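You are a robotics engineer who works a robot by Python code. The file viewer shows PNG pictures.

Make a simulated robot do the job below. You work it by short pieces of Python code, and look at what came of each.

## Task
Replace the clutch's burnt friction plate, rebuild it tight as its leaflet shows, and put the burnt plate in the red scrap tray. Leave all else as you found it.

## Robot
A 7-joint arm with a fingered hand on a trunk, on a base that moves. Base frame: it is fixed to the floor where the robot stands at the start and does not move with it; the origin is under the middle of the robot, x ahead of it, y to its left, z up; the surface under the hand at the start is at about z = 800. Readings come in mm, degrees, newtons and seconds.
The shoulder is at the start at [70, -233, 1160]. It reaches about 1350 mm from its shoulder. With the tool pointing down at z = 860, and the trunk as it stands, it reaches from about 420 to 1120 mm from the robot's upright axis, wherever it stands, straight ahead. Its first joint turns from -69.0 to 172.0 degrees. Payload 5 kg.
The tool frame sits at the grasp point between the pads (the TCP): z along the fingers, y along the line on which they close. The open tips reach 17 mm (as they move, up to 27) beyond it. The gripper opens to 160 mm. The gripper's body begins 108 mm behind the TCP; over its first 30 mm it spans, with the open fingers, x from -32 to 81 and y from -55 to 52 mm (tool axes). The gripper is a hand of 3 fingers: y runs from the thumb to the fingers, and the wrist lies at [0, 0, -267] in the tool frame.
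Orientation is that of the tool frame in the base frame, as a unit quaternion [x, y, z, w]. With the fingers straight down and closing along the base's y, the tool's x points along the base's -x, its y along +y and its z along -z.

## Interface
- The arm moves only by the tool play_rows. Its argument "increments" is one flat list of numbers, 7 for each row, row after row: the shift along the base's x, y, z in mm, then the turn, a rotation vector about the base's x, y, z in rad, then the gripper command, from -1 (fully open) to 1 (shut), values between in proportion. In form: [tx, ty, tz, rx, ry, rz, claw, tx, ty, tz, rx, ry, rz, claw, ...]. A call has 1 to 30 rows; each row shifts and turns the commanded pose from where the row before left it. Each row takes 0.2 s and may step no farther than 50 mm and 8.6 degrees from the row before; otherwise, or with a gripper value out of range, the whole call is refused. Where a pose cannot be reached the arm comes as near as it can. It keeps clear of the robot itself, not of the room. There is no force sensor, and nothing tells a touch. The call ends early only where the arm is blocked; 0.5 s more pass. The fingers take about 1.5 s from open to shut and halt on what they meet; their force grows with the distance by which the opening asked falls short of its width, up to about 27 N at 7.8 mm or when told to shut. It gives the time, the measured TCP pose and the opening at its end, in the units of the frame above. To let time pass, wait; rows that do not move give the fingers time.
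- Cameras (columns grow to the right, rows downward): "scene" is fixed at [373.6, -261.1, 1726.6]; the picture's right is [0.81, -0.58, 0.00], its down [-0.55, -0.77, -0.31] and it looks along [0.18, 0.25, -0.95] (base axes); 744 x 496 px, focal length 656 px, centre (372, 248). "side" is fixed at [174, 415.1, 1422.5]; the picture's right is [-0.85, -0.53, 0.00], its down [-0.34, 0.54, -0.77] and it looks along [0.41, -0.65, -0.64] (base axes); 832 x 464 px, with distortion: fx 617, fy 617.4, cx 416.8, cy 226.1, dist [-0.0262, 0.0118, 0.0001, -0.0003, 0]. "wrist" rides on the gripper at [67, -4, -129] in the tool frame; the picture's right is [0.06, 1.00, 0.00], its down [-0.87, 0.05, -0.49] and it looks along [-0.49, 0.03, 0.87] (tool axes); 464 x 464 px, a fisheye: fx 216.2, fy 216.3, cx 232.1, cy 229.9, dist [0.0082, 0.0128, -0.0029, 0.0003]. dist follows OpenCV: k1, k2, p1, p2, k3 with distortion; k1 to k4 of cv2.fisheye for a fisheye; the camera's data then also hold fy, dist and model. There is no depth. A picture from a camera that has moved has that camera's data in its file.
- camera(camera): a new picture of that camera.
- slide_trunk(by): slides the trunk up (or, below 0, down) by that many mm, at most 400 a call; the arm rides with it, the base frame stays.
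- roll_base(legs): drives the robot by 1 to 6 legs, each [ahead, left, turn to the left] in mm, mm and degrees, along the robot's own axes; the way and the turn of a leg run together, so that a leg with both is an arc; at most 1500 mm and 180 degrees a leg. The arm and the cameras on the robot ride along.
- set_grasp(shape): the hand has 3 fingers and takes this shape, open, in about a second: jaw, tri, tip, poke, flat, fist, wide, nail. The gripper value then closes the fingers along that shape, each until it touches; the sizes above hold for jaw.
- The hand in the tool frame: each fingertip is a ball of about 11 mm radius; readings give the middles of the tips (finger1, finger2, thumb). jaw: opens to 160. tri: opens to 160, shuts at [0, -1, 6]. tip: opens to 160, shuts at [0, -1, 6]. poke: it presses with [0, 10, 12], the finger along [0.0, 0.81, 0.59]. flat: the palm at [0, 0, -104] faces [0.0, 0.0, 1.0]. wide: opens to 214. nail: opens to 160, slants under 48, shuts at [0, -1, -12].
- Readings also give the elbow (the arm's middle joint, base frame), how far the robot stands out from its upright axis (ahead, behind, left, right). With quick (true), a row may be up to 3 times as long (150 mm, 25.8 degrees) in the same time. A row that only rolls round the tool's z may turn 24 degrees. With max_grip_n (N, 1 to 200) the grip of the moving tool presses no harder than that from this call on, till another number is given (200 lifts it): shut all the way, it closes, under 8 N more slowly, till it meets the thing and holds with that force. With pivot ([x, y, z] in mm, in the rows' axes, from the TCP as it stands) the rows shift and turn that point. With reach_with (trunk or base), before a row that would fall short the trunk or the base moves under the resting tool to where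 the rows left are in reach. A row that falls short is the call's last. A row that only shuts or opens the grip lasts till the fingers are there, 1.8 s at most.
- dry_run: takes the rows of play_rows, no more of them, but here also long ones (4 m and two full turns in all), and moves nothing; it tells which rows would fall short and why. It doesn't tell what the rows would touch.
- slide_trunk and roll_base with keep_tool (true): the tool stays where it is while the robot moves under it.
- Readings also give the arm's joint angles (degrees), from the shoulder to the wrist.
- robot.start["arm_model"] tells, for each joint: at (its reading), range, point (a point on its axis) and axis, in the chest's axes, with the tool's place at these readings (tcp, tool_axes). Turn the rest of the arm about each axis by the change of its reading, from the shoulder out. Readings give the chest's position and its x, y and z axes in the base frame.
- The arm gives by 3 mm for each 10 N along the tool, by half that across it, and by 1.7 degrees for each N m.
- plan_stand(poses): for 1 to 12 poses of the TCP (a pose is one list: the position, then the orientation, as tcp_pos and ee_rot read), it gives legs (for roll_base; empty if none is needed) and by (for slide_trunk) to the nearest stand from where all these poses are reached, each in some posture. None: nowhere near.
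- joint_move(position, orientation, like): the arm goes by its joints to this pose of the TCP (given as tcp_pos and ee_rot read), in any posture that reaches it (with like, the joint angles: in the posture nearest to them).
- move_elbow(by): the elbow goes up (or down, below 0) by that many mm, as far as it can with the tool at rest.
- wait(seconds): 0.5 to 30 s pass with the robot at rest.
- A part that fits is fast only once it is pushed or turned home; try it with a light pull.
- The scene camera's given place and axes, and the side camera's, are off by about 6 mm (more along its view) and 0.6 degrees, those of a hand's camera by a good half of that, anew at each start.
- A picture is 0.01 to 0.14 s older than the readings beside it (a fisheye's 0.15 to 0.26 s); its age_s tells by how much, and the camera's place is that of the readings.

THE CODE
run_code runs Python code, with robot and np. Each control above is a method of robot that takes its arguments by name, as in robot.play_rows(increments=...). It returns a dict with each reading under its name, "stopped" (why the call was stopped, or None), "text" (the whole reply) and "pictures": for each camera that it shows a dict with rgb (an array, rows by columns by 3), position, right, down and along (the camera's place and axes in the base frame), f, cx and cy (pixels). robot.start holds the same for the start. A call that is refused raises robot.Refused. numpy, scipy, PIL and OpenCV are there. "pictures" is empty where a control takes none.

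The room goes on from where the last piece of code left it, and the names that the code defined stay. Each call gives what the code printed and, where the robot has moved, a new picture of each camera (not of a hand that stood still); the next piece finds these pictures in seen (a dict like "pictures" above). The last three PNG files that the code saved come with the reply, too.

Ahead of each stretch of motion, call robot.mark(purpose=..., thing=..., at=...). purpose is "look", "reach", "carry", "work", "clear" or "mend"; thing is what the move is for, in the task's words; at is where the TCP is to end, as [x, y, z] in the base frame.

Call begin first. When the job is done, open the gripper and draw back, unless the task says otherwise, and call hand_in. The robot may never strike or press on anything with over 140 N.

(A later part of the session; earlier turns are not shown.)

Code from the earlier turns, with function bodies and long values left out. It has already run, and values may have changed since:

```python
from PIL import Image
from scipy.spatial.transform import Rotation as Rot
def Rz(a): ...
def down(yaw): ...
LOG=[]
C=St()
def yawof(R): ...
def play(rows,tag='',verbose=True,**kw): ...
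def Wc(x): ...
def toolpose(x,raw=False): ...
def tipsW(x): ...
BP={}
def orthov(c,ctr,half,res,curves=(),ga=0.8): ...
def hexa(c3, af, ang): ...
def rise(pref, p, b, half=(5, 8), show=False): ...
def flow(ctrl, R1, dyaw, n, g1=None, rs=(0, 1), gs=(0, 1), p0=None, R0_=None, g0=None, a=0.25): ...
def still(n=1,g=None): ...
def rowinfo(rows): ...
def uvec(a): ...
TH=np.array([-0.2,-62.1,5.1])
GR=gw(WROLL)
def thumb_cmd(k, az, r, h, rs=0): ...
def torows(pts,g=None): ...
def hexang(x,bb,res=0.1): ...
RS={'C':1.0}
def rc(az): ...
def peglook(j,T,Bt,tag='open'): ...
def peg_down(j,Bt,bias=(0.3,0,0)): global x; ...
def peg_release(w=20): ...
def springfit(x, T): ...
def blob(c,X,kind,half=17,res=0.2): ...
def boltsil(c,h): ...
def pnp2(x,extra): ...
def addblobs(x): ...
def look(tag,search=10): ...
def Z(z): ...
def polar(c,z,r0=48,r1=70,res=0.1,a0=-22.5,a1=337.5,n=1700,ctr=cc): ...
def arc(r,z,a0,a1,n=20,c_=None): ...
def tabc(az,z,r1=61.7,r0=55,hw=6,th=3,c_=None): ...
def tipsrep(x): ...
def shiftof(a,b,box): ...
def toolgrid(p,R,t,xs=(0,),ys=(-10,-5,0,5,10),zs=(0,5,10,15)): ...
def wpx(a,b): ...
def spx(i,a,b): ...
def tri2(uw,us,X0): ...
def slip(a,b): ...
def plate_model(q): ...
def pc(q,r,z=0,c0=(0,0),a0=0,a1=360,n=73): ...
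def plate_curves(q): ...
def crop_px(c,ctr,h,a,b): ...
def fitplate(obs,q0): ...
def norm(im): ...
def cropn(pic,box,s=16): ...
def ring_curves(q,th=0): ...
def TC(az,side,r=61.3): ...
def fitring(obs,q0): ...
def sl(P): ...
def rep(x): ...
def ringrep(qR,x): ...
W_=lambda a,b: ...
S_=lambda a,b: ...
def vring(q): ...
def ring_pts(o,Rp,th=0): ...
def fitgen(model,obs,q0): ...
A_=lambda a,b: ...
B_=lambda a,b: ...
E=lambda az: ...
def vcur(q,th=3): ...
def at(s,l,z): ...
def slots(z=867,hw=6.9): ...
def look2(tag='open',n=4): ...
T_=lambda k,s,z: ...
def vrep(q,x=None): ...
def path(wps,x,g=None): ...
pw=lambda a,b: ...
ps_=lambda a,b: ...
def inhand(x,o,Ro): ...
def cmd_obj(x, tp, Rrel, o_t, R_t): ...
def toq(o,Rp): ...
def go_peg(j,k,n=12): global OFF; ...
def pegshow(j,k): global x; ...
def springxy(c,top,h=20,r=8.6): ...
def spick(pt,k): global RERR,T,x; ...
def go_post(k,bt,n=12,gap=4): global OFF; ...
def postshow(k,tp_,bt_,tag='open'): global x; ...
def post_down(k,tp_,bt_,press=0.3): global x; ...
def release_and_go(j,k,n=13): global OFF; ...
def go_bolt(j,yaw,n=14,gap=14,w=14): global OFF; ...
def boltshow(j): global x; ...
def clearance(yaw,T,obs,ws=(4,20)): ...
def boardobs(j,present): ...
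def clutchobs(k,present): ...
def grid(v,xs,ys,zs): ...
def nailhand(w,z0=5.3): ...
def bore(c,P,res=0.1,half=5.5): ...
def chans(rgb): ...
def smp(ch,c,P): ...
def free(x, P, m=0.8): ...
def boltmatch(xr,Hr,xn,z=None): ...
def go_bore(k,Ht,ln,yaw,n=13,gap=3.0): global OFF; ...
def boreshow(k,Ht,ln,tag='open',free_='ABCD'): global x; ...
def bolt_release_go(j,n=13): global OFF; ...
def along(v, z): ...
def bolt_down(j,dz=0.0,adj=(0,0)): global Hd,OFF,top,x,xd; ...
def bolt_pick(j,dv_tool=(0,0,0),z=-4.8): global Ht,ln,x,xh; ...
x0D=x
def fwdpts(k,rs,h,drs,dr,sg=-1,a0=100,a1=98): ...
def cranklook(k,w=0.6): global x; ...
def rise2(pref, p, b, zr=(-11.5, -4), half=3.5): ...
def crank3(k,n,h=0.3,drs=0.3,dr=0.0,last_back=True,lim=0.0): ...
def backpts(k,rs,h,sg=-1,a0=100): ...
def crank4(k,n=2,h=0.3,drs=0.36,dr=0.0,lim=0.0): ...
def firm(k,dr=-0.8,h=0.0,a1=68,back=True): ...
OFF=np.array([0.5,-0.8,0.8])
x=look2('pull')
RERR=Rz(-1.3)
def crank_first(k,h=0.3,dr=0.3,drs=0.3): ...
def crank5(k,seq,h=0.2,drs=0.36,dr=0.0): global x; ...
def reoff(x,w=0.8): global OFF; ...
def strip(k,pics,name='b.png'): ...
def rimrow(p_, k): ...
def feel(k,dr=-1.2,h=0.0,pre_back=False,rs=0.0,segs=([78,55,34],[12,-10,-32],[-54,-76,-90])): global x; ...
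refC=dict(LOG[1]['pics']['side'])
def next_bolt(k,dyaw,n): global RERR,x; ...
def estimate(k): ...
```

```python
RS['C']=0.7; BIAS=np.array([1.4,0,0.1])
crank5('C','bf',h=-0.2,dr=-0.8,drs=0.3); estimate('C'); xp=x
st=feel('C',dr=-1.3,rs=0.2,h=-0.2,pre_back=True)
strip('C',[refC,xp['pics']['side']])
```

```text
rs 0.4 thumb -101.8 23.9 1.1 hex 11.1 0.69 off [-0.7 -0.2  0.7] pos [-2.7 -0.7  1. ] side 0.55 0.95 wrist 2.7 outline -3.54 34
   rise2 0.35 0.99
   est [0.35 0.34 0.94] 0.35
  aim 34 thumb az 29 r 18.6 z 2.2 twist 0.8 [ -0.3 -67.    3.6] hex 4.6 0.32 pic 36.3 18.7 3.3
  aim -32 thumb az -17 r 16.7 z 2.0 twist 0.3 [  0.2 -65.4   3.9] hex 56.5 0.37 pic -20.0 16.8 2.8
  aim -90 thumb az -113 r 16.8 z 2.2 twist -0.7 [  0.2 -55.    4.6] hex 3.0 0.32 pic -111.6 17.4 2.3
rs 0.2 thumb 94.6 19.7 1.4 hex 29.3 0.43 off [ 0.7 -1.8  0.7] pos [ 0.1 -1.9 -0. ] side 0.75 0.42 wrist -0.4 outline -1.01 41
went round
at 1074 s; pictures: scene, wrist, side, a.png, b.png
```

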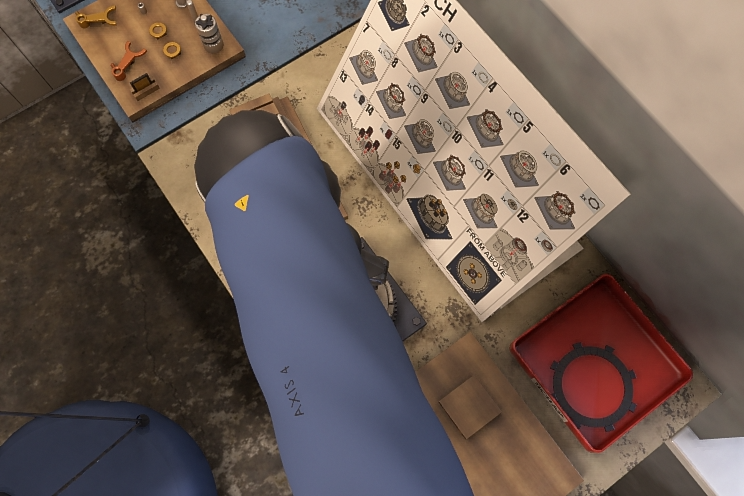

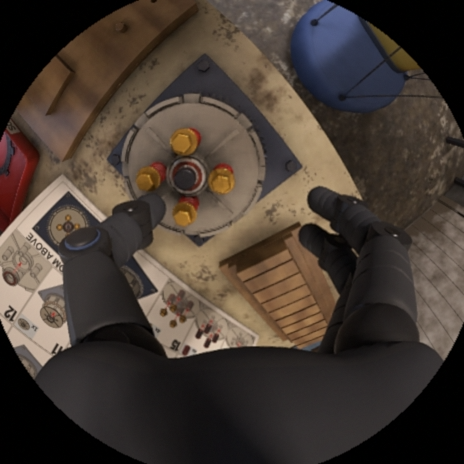

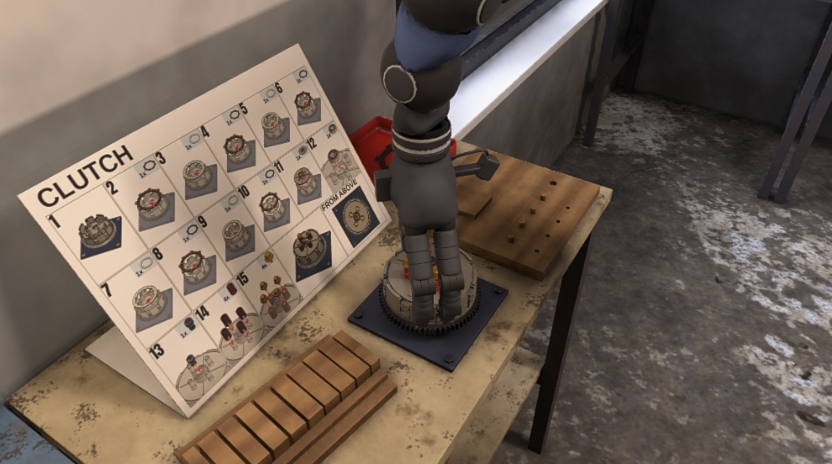

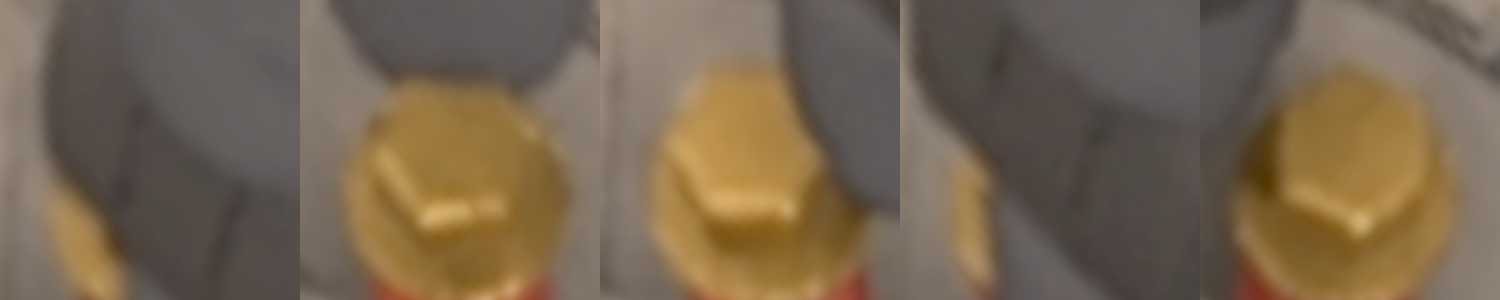

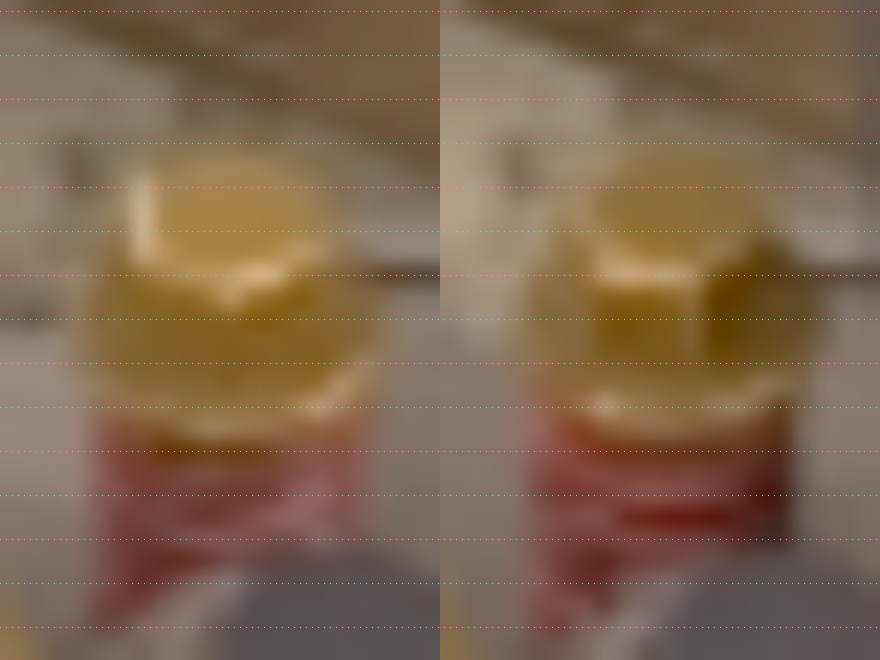

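```python
st=feel('C',dr=-1.5,rs=0.0,h=-0.4)
e=[e for e in LOG if e['tag']=='pull' and 'side' in e['pics']][-2]; print(rise(refC,e['pics']['side'],BP['C']),rise2(refC,e['pics']['side'],BP['C'])); strip('C',[refC,e['pics']['side']])
```

```text
aim 34 thumb az 28 r 17.1 z 2.2 twist 1.0 [  0.2 -67.5   4. ] hex 6.0 0.35 pic 37.8 18.4 2.6
  aim -32 thumb az -35 r 15.3 z 1.8 twist 0.1 [  0.1 -65.    5.3] hex 35.4 0.35 pic -22.6 15.8 0.8
  aim -90 thumb az -110 r 17.0 z 0.3 twist -0.9 [ -0.2 -57.    5.5] hex 16.5 0.08 pic -107.5 16.5 -0.1
rs 0.0 thumb 102.9 21.2 2.3 hex 18.7 0.38 off [-0.7 -0.7  1.7] pos [-1.  -0.2  0.1] side 0.35 0.44 wrist -0.95 outline -1.31 41
went round
(np.float64(-0.15), np.float64(0.91)) (np.float64(-0.4), np.float64(1.0))
at 1080 s; pictures: scene, wrist, side, a.png, b.png
```

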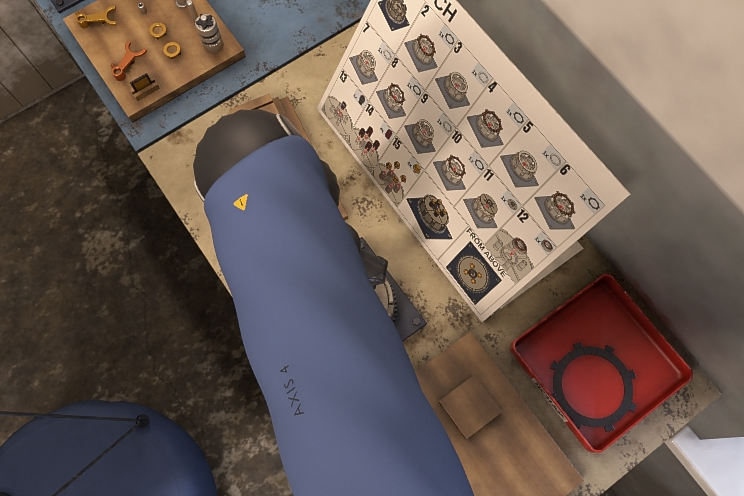

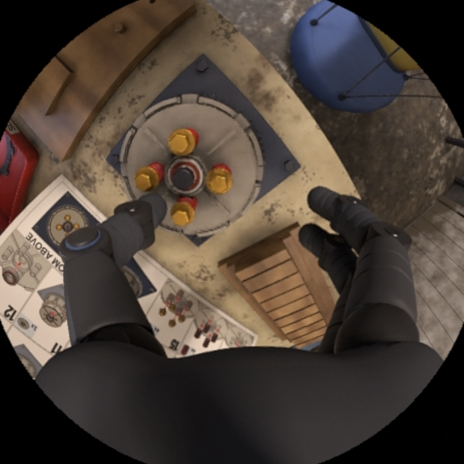

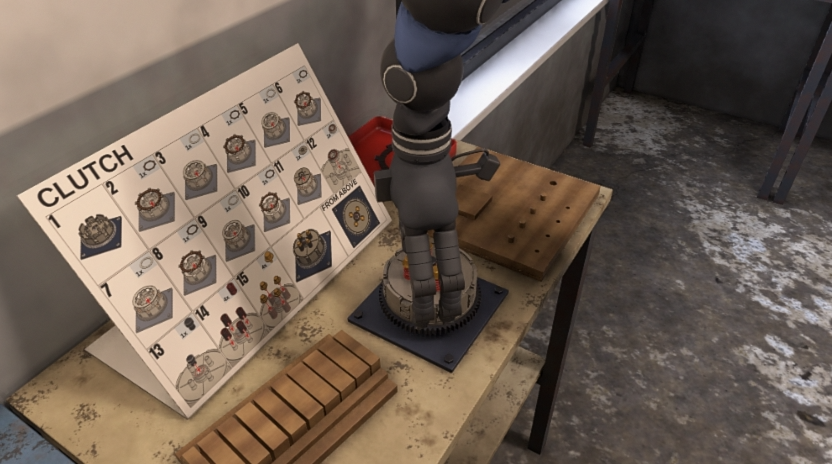

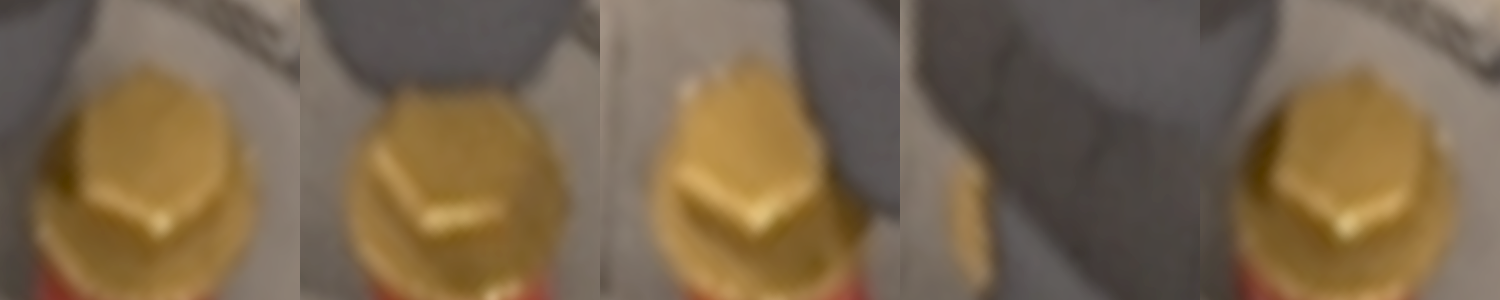

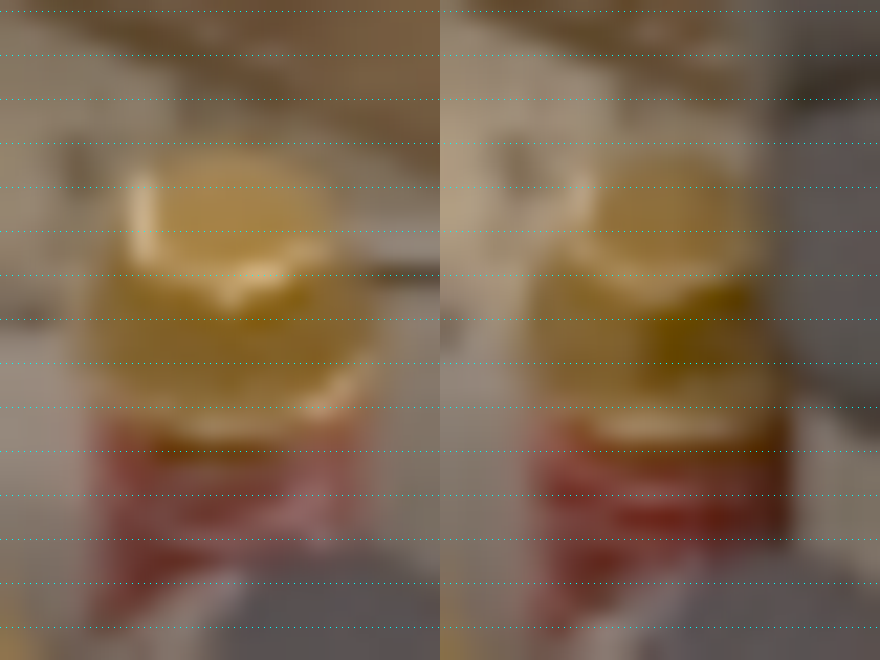

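```python
st=feel('C',dr=-1.5,rs=0.0,h=-0.4)
e=[e for e in LOG if e['tag']=='pull' and 'side' in e['pics']][-2]; print(rise(refC,e['pics']['side'],BP['C']),rise2(refC,e['pics']['side'],BP['C'])); strip('C',[refC,e['pics']['side']])
```

```text
aim 34 thumb az 99 r 17.0 z 2.1 twist 2.4 [  0.6 -54.3   4.7] hex 15.3 0.26 pic 101.5 16.2 0.9
rs 0.0 thumb 103.0 21.9 -1.4 hex 8.5 0.35 off [-0.3  1.  -2.1] pos [-1.6 -0.  -3.3] side -3.0 0.46 wrist -0.75 outline -1.35 39
stuck
(np.float64(9.6), np.float64(0.4)) (np.float64(3.25), np.float64(-0.06))
at 1082 s; pictures: scene, wrist, side, a.png, b.png
```

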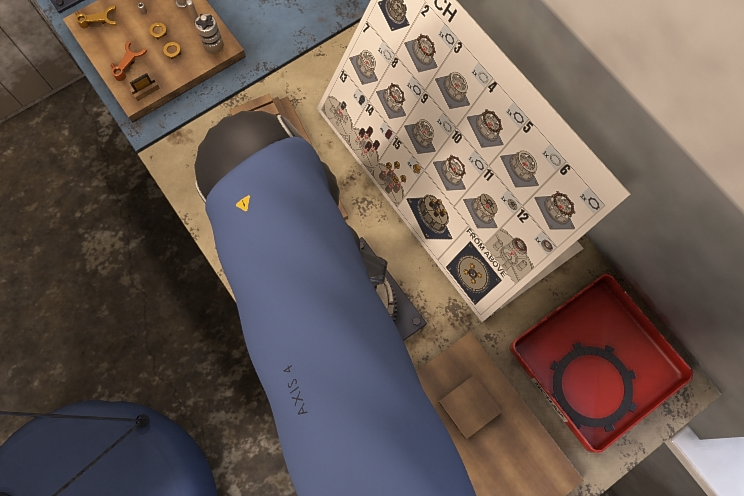

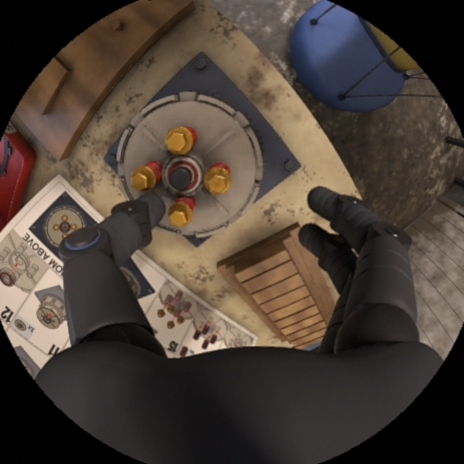

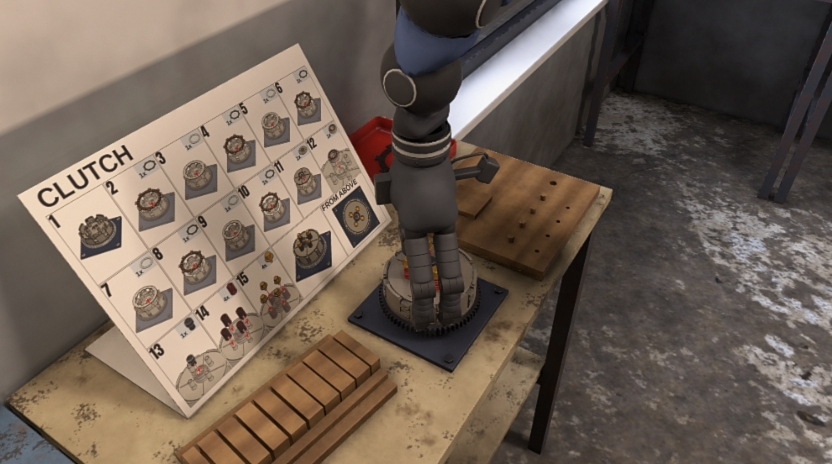

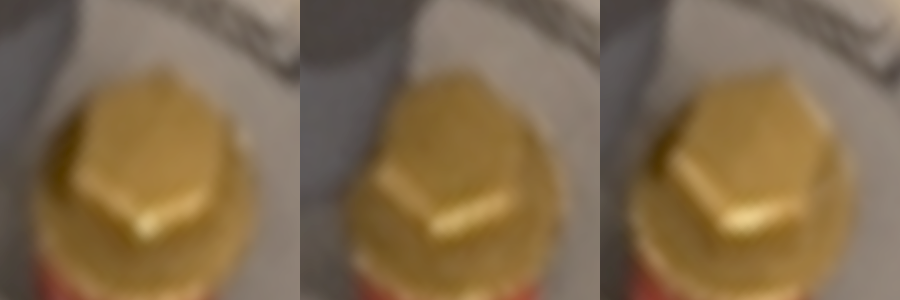

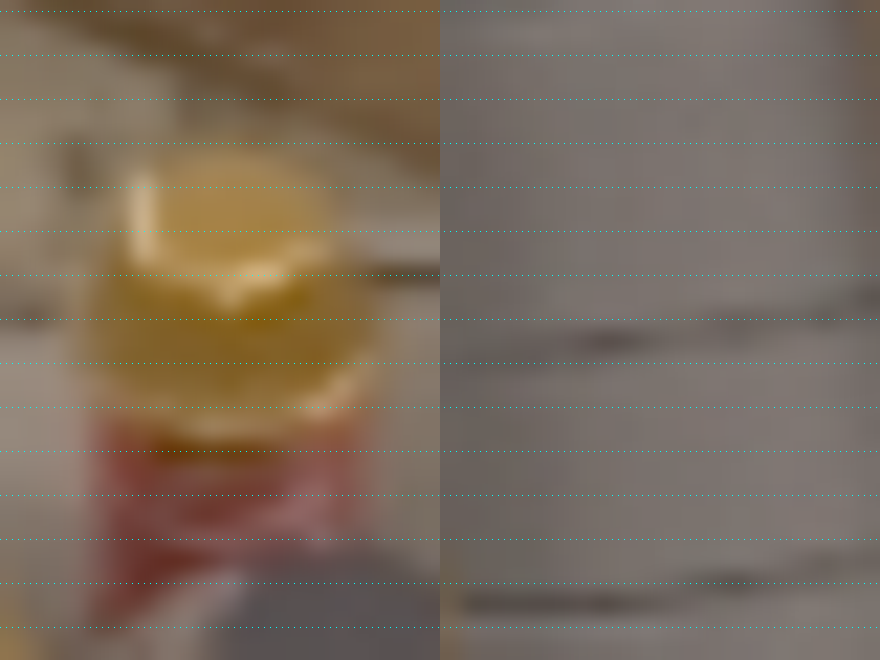

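```python
def ut(k,u,t,h,ua=-45):
    return np.array(BP[k],float)+u*uvec(ua)+t*uvec(ua-90)+[0,0,h]-RERR@C.R@TH-OFF
def swipe(k,pre,t0=-8,t1=4,u0=7.0,h=-0.8,post=None):
    global x
    ims=[]; pts=list(pre)+[ut(k,15,t0,h),ut(k,u0+1.5,t0+0.5,h)]+[ut(k,u0,t,h) for t in np.linspace(t0,t1,5)[1:]]
    robot.mark(purpose='work',thing='clutch bolt',at=list(map(float,pts[-1]+OFF)))
    e=play(torows(pts),'swipe',verbose=False); assert not C.r['stopped']
    tw=(yawof(e['R'])-yawof(RERR@C.R)+180)%360-180; xx=look('pull'); t_=tipsW(xx)[2]-BP[k]
    print('under load: twist %.1f'%tw,'tip',e['tips'][2].round(1),'u,t,z',np.round([t_@uvec(-45),t_@uvec(-135),t_[2]],1),'give',(e['pos']+BIAS-C.p-OFF).round(1),'hex',*hexang(xx,BP[k])); ims.append(orthov(Wc(xx),BP[k],12,0.06,[],0.7))
    pts=[ut(k,16,t1-1,h),ut(k,23,t1-3,h+0.5)]+(post if post is not None else [ut(k,22,t0-3,h+0.5)])
    play(torows(pts)+still(2),'off',verbose=False); assert not C.r['stopped']
    x=look2('pull'); print('after: hex',*hexang(x,BP[k]),'off',(toolpose(x)[0]-C.p-OFF).round(1),'tip',x['tips'][2].round(1)); reoff(x,0.8)
    ims.append(orthov(Wc(x),BP[k],12,0.06,[hexa(BP[k],11.4,33)],0.7)); ims.append(orthov(Wc(x),BP[k],12,0.06,[],0.7)); Image.fromarray(np.hstack(ims)).save('a.png')
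swipe('C',[thumb_cmd('C',62,25,0,0),ut('C',23,-9,-0.5)])
```

```text
under load: twist 0.4 tip [  0.1 -66.8   4. ] u,t,z [14.8  3.1  1.4] give [ 2.9 -1.6  0.9] hex 8.5 0.41
after: hex 6.0 0.35 off [0.8 0.1 1.6] tip [ -0.4 -57.5   4.7]
at 1085 s; pictures: scene, wrist, side, a.png
```

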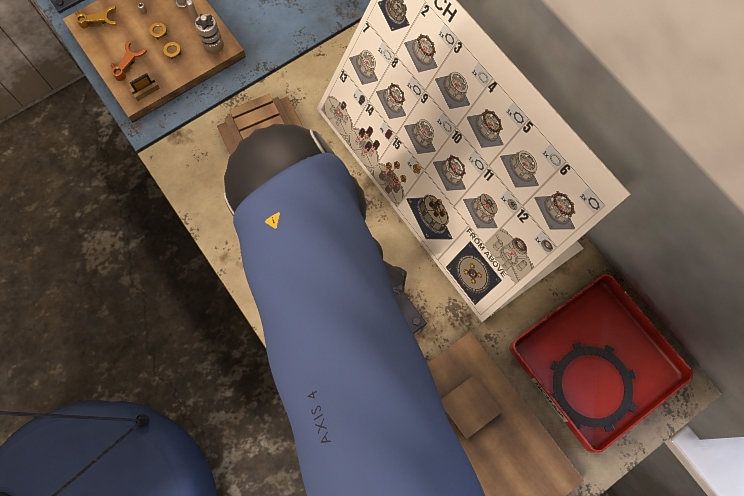

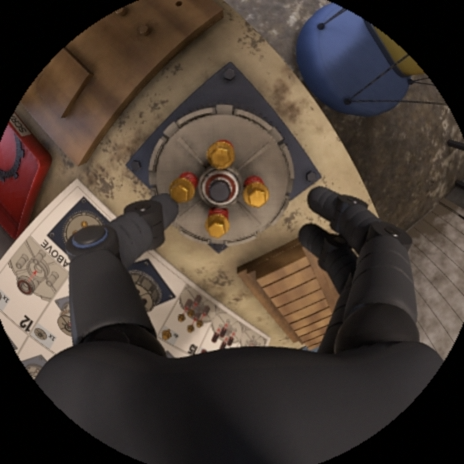

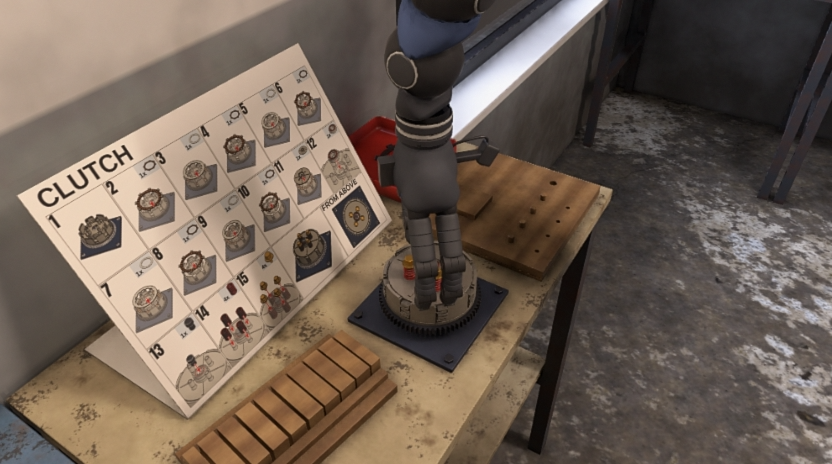

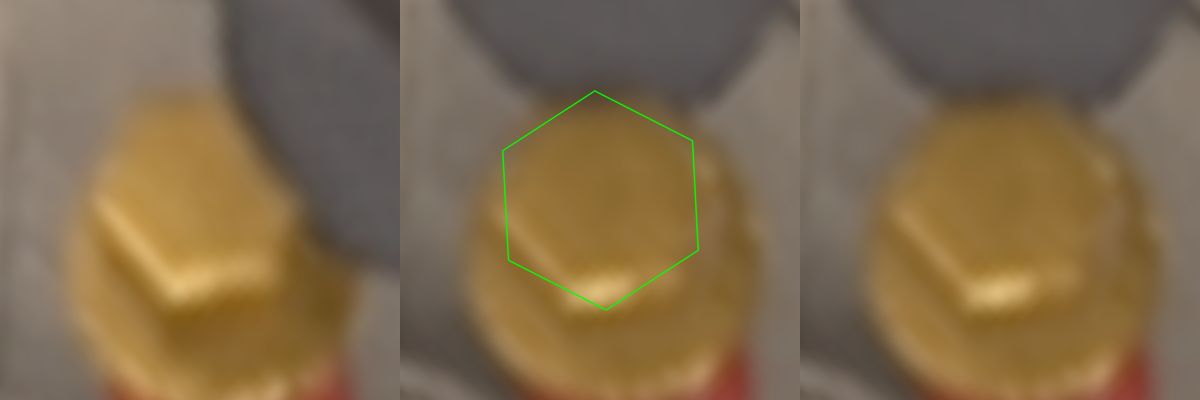

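```python
swipe('C',[],t0=-7,t1=12,u0=6.5,h=-1.2,post=[ut('C',25,0,0),ut('C',22,-11,0)])
```

```text
under load: twist -0.5 tip [ -0.1 -58.8   4.7] u,t,z [ 3.9 14.5  0.4] give [-1.6 -1.3  0.5] hex 29.5 0.21
after: hex 11.2 0.39 off [-1.7  0.4 -1.7] tip [ -0.4 -61.6   4.7]
at 1089 s; pictures: scene, wrist, side, a.png
```

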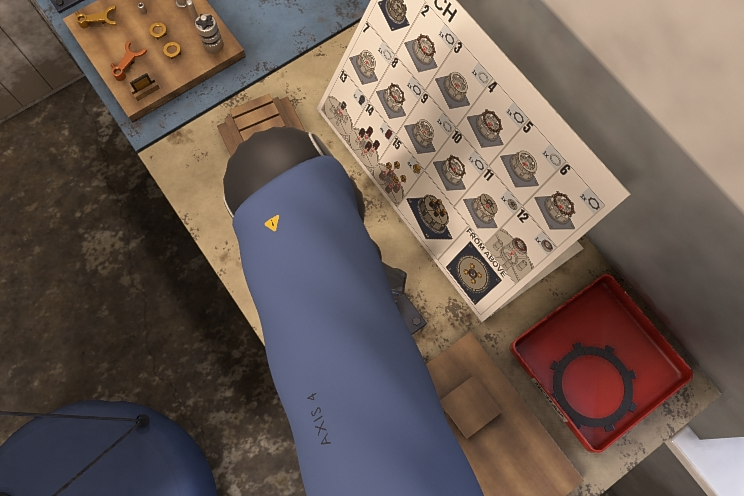

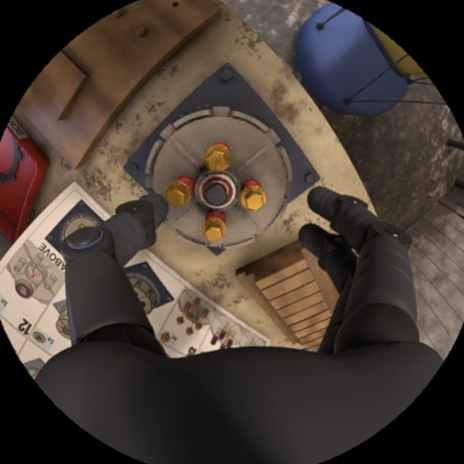

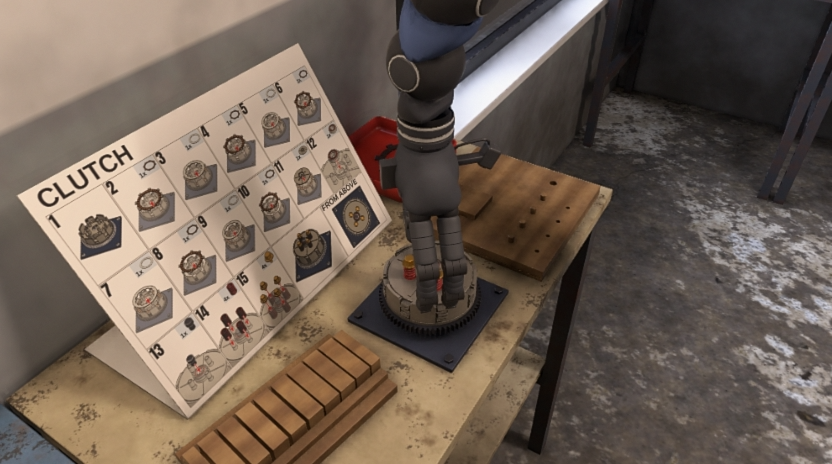

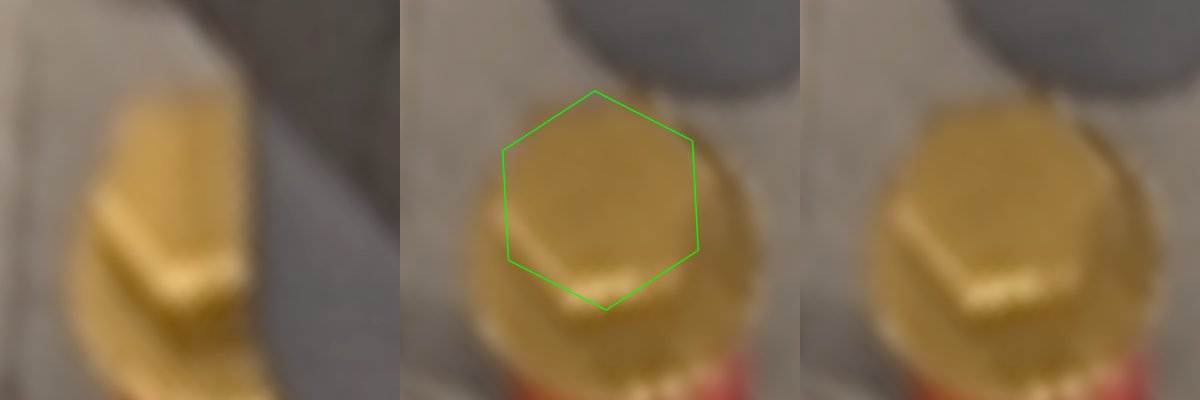

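```python
def lean_on(k,pre,t0=-13.5,t1=-3.5,u0=6.5,h=-1.0,post=()):
    global x
    ims=[orthov(Wc(x),BP[k],12,0.06,[],0.7)]; pts=list(pre)+[ut(k,14,t0-1.5,h),ut(k,u0+1.5,t0,h)]+[ut(k,u0,t,h) for t in np.linspace(t0,t1,4)[1:]]
    robot.mark(purpose='work',thing='clutch bolt',at=list(map(float,pts[-1]+OFF)))
    e=play(torows(pts)+still(1),'lean',verbose=False); assert not C.r['stopped']
    tw=(yawof(e['R'])-yawof(RERR@C.R)+180)%360-180; xx=look2('pull'); t_=tipsW(xx)[2]-BP[k]
    print('under load: twist %.1f'%tw,'tip',e['tips'][2].round(1),'u,t,z',np.round([t_@uvec(-45),t_@uvec(-135),t_[2]],1),'azimuth %.0f'%np.degrees(np.arctan2(t_[1],t_[0])),'give',(toolpose(xx)[0]-C.p-OFF).round(1),'hex',*hexang(xx,BP[k])); ims.append(orthov(Wc(xx),BP[k],12,0.06,[],0.7))
    pts=[ut(k,14,t1-3,h),ut(k,21,t1-8,h+0.5)]+list(post)
    play(torows(pts)+still(2),'off',verbose=False); assert not C.r['stopped']
    x=look2('pull'); print('after: hex',*hexang(x,BP[k]),'off',(toolpose(x)[0]-C.p-OFF).round(1),'tip',x['tips'][2].round(1)); reoff(x,0.8)
    ims.append(orthov(Wc(x),BP[k],12,0.06,[],0.7)); Image.fromarray(np.hstack(ims)).save('a.png')
lean_on('C',[])
```

```text
under load: twist 2.0 tip [ -0.8 -65.7   4.4] u,t,z [ 11.4 -10.9   1.3] azimuth -1 give [4.2 2.4 1.1] hex 6.7 0.32
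after: hex 3.9 0.29 off [-0.  -0.5  0.1] tip [  0.1 -57.5   5. ]
at 1092 s; pictures: scene, wrist, side, a.png
```

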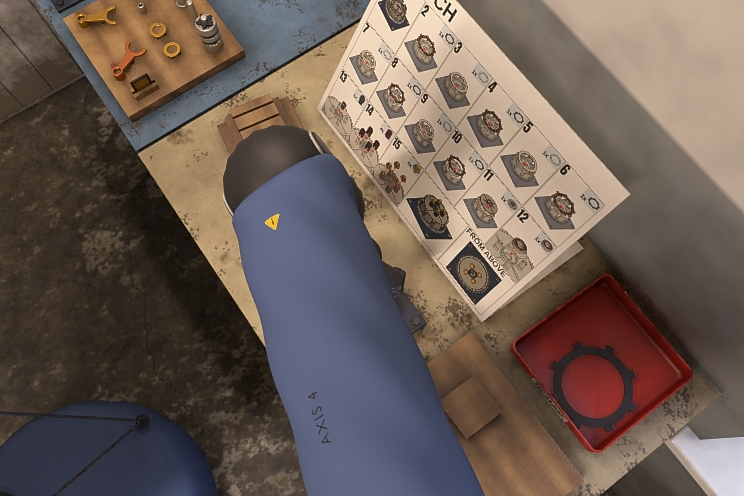

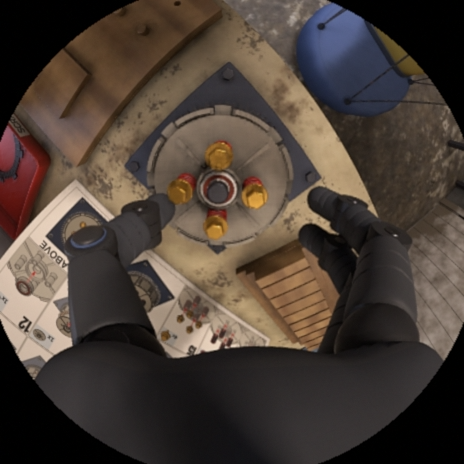

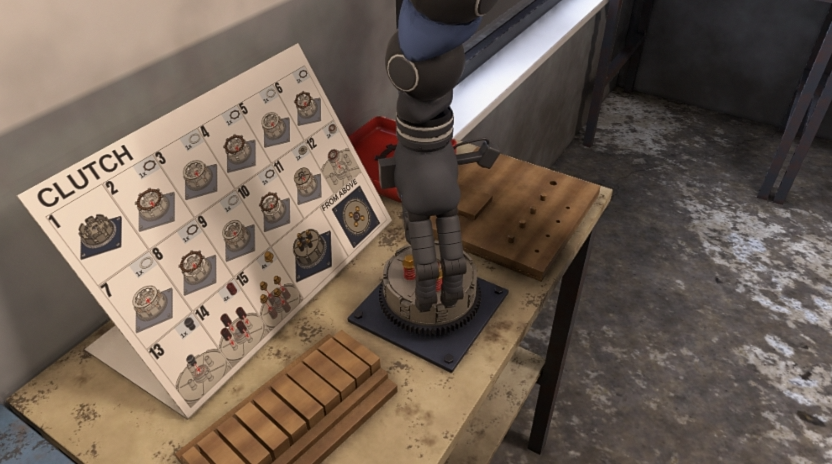

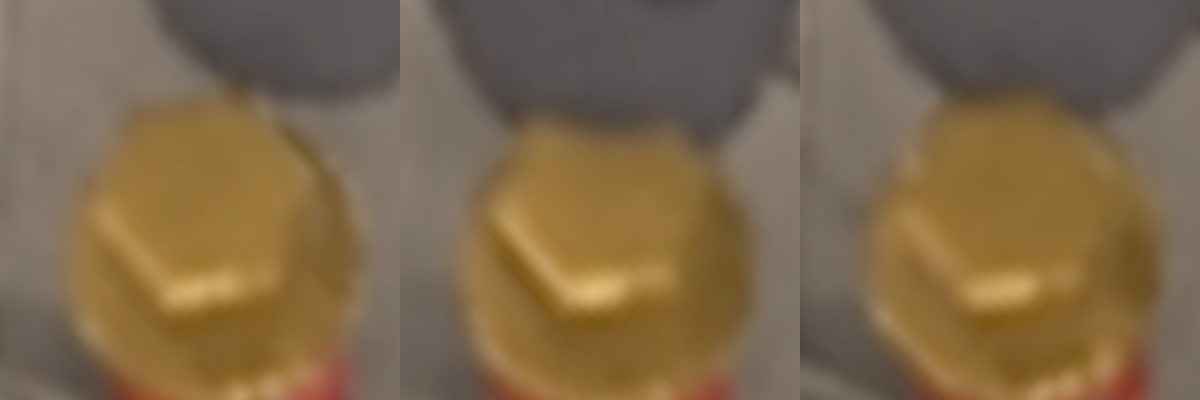

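```python
RS['C']=0
pre=[thumb_cmd('C',a,27,0.5,0) for a in (0,-38,-72)]+[ut('D',22,-2,0),ut('D',19,-5,-0.8)]
swipe('D',pre,t0=-6,t1=4,u0=7.0,h=-1.0,post=[ut('D',22,-2,2)])
```

```text
under load: twist 0.9 tip [ -0.5 -66.4   4.1] u,t,z [14.5  0.1  1.4] give [3.7 0.5 0.1] hex 20.4 0.13
after: hex 22.9 0.32 off [ 0.1 -0.8 -0.3] tip [ -0.5 -55.9   5.2]
at 1096 s; pictures: scene, wrist, side, a.png
```

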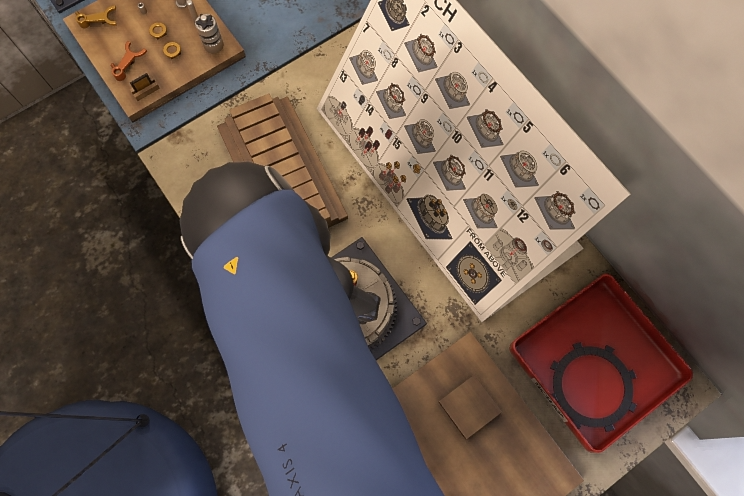

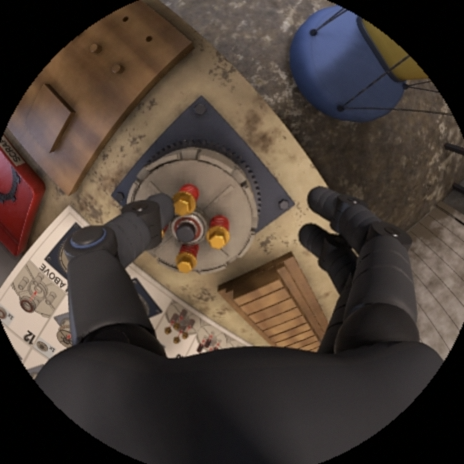

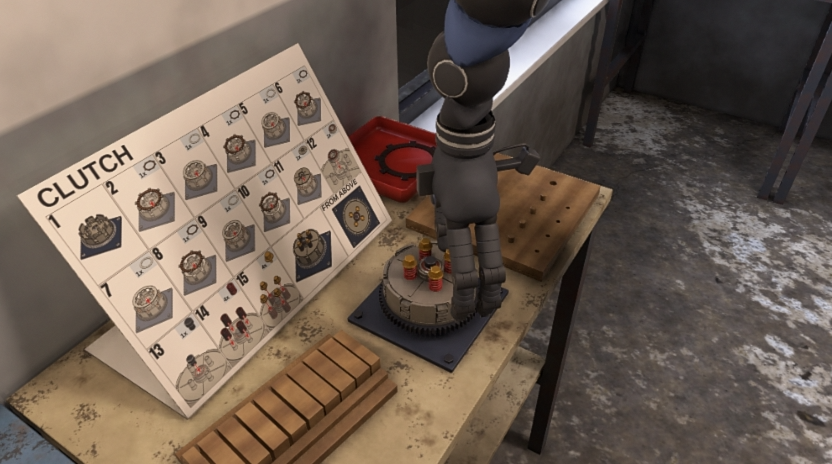

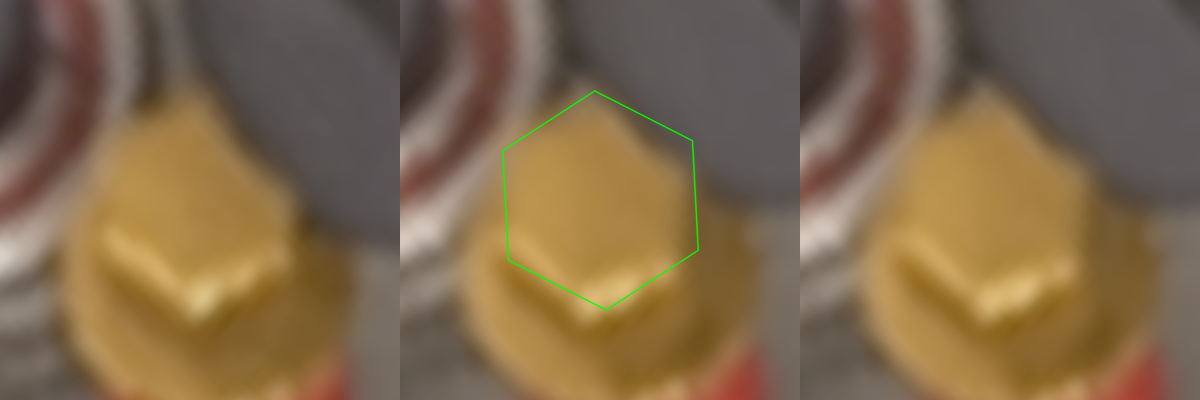

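```python
UA=45
def ut(k,u,t,h,R_=None):
    R_=RERR@C.R if R_ is None else R_
    return np.array(BP[k],float)+u*uvec(UA)+t*uvec(UA-90)+[0,0,h]-R_@TH-OFF
p1=ut('B',20,-17,13,down(135)); R1=RERR.T@down(135)
r0=[[0,0,7,0,0,0,GR],[0,0,11,0,0,0,GR]]
rows=r0+flow([C.p+[0,0,34],p1+[0,0,18],p1],R1,90,8,rs=(0.0,0.92),p0=C.p+[0,0,18],a=0.2)+still(2,GR)
rowinfo(rows); print(np.c_[C.p+OFF+np.cumsum(np.array(rows)[:,:3],0),np.degrees(np.cumsum(np.array(rows)[:,5]))].round(0).tolist())
robot.mark(purpose='reach',thing='clutch bolt',at=list(map(float,p1+OFF-[0,0,13])))
play(rows,'to B',quick=True)
x=look2('pull'); p,R=toolpose(x); rv=Rot.from_matrix(R@C.R.T).as_rotvec(degrees=True); print(x['tips'].round(1).tolist(),'off',(p-C.p-OFF).round(1),'rerr',rv.round(2))
RERR=Rz(rv[2]); reoff(x,1.0)
for i in 'ABCD': print(i,*rise(refC,x['pics']['side'],BP[i]),'|',*rise2(refC,x['pics']['side'],BP[i]),'|',*rimrow(x['pics']['side'],i),*rimrow(refC,i),'| hex',*hexang(x,BP[i]))
Image.fromarray(np.hstack([orthov(Wc(x),BP[k],12,0.07,[],0.7) for k in 'ABCD'])).save('a.png')
```

```text
12 rows, max step 11.0 mm, 14.4 deg
[[425.0, -64.0, 910.0, 0.0], [425.0, -64.0, 921.0, 0.0], [425.0, -64.0, 923.0, 7.0], [424.0, -65.0, 928.0, 21.0], [420.0, -67.0, 931.0, 35.0], [416.0, -70.0, 929.0, 50.0], [413.0, -72.0, 926.0, 64.0], [411.0, -73.0, 921.0, 79.0], [410.0, -73.0, 916.0, 89.0], [410.0, -73.0, 914.0, 90.0], [410.0, -73.0, 914.0, 90.0], [410.0, -73.0, 914.0, 90.0]]
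to B t 1098.3 pos [408.7 -72.1 913.7] err [ 1.19 -0.93 16.3 ] rerr [ 0.15  0.06 -1.13] yaw 135.3 w 98.9 
   tips [[15.1, 60.2, 5.9], [-14.7, 60.2, 6.1], [-0.4, -61.9, 5.5]] q [ 123.3   27.3 -117.4  121.5  -65.4   19.2  -43.8]
[[15.1, 60.2, 5.9], [-14.7, 60.2, 6.1], [-0.4, -61.9, 5.5]] off [-0.1  1.4  0.1] rerr [ 0.1   0.04 -1.08]
A -1.75 0.79 | -0.2 0.99 | -16.42 -14.72 -16.25 -14.72 | hex 30.5 0.61
B -0.3 0.98 | -0.45 0.96 | -17.21 -15.43 -16.87 -15.0 | hex 31.0 0.48
C 2.2 0.84 | -2.65 -0.48 | -17.32 -15.95 -15.78 -14.32 | hex 8.4 0.58
D 0.95 0.79 | -0.4 0.98 | -16.56 -14.76 -16.04 -14.59 | hex 22.5 0.47
at 1098 s; pictures: scene, wrist, side, a.png
```

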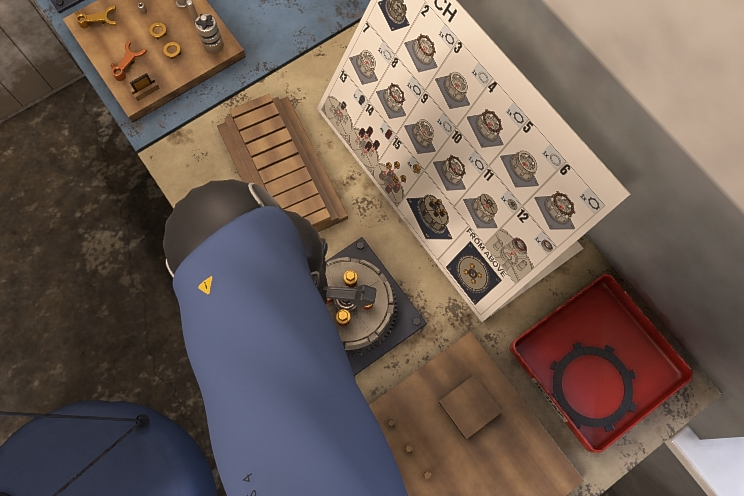

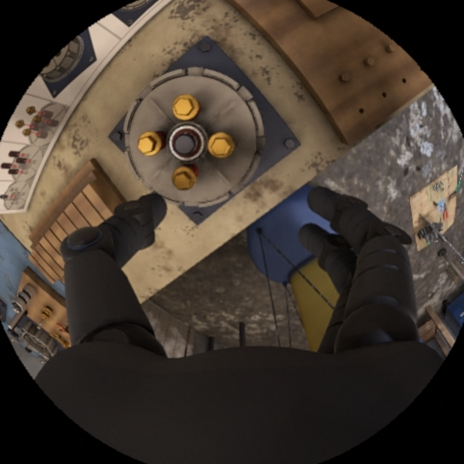

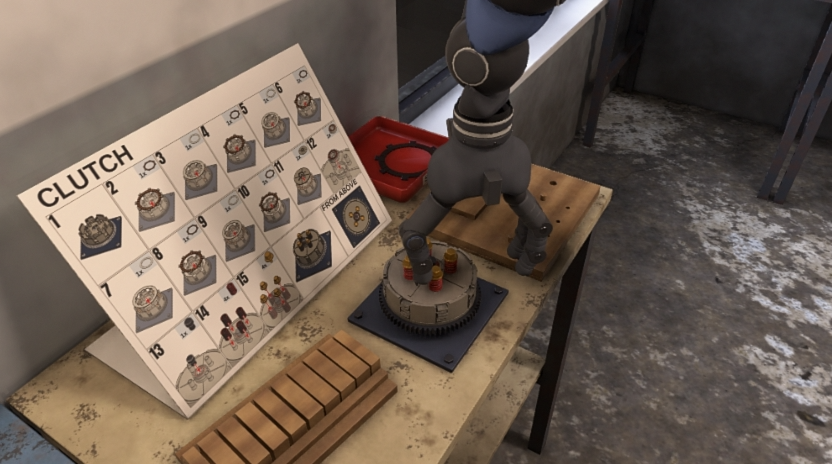

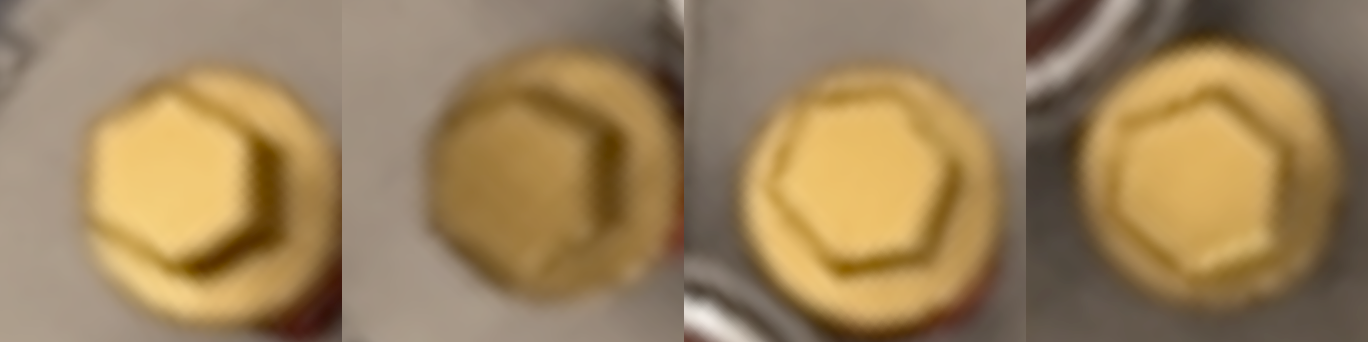

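```python
def lean_on(k,pre,t0=-13.5,t1=-2.5,u0=6.5,h=-1.0,post=()):
    global x
    ims=[orthov(Wc(x),BP[k],12,0.06,[],0.7)]; pts=list(pre)+[ut(k,14,t0-1.5,h),ut(k,u0+1.5,t0,h)]+[ut(k,u0,t,h) for t in np.linspace(t0,t1,4)[1:]]
    robot.mark(purpose='work',thing='clutch bolt',at=list(map(float,pts[-1]+OFF)))
    e=play(torows(pts)+still(1),'lean',verbose=False); assert not C.r['stopped']
    tw=(yawof(e['R'])-yawof(RERR@C.R)+180)%360-180; xx=look2('pull'); t_=tipsW(xx)[2]-BP[k]
    print('under load: twist %.1f'%tw,'tip',e['tips'][2].round(1),'u,t,z',np.round([t_@uvec(UA),t_@uvec(UA-90),t_[2]],1),'azimuth %.0f'%np.degrees(np.arctan2(t_[1],t_[0])),'give',(toolpose(xx)[0]-C.p-OFF).round(1),'hex',*hexang(xx,BP[k])); ims.append(orthov(Wc(xx),BP[k],12,0.06,[],0.7))
    pts=[ut(k,14,t1-3,h),ut(k,22,t1-8,h+0.5)]+list(post)
    play(torows(pts)+still(2),'off',verbose=False); assert not C.r['stopped']
    x=look2('pull'); print('after: hex',*hexang(x,BP[k]),'off',(toolpose(x)[0]-C.p-OFF).round(1),'tip',x['tips'][2].round(1)); reoff(x,0.8)
    ims.append(orthov(Wc(x),BP[k],12,0.06,[],0.7)); Image.fromarray(np.hstack(ims)).save('a.png')
lean_on('B',[ut('B',19.5,-17,5)],post=[ut('B',23,-13,0)])
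```

```text
under load: twist 1.2 tip [  0.  -66.3   4. ] u,t,z [13.6 -7.   1.5] azimuth 72 give [-0.5  4.6  0.9] hex 37.5 0.1
after: hex 31.4 0.32 off [-0.7 -0.2 -0.5] tip [ -0.4 -60.4   4.6]
at 1102 s; pictures: scene, wrist, side, a.png
```

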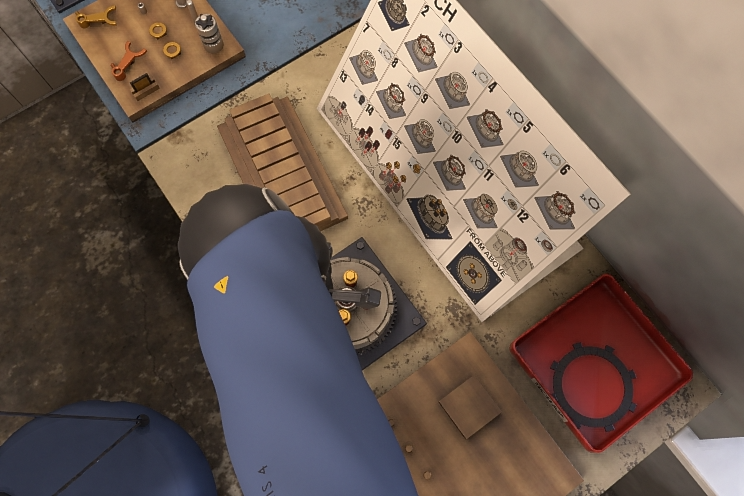

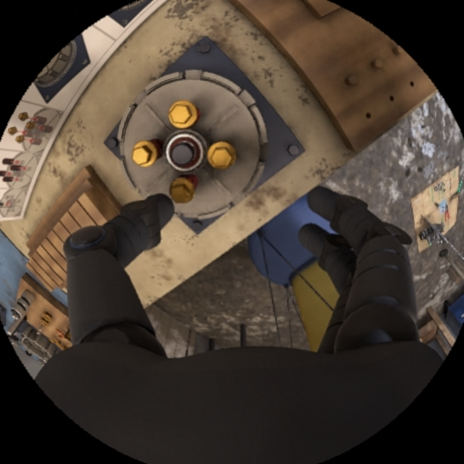

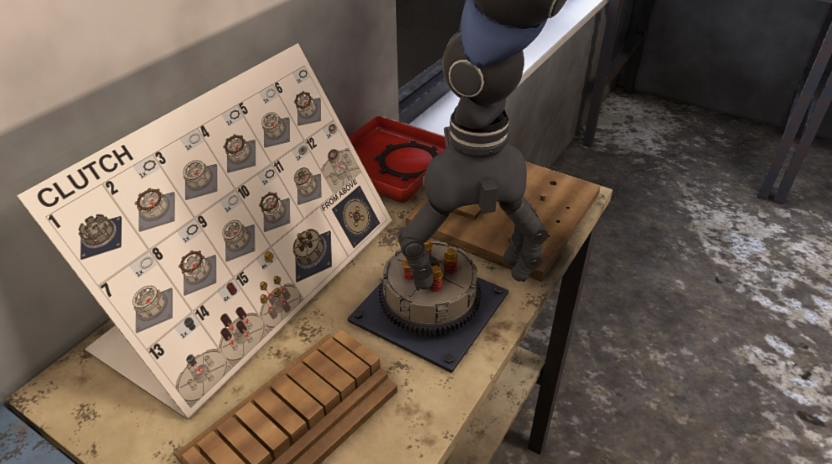

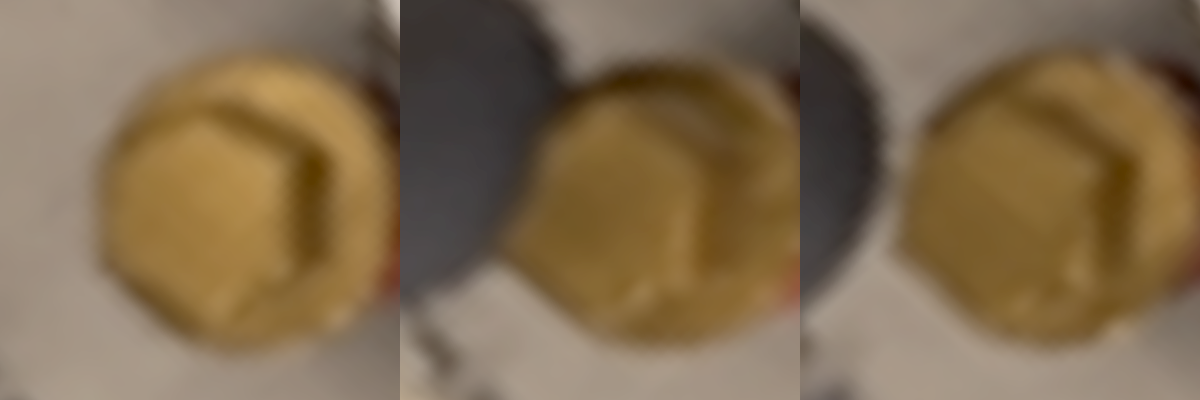

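```python
lean_on('A',[(ut('A',20,-17,0)+C.p)/2+[0,2,0],ut('A',20,-17,-0.5)],post=[ut('A',23,-12,3)])
print([(k,)+tuple(map(float,hexang(x,BP[k]))) for k in 'ABCD'])
```

```text
under load: twist 1.4 tip [ -0.2 -67.4   4.3] u,t,z [14.4 -7.4  1.2] azimuth 72 give [-0.5  4.2  1. ] hex 22.7 0.12
after: hex 27.3 0.34 off [ 0.8 -0.1 -0.6] tip [ -0.1 -59.4   5. ]
[('A', 27.3, 0.34), ('B', 27.1, 0.48), ('C', 9.9, 0.41), ('D', 24.6, 0.31)]
at 1105 s; pictures: scene, wrist, side, a.png
```

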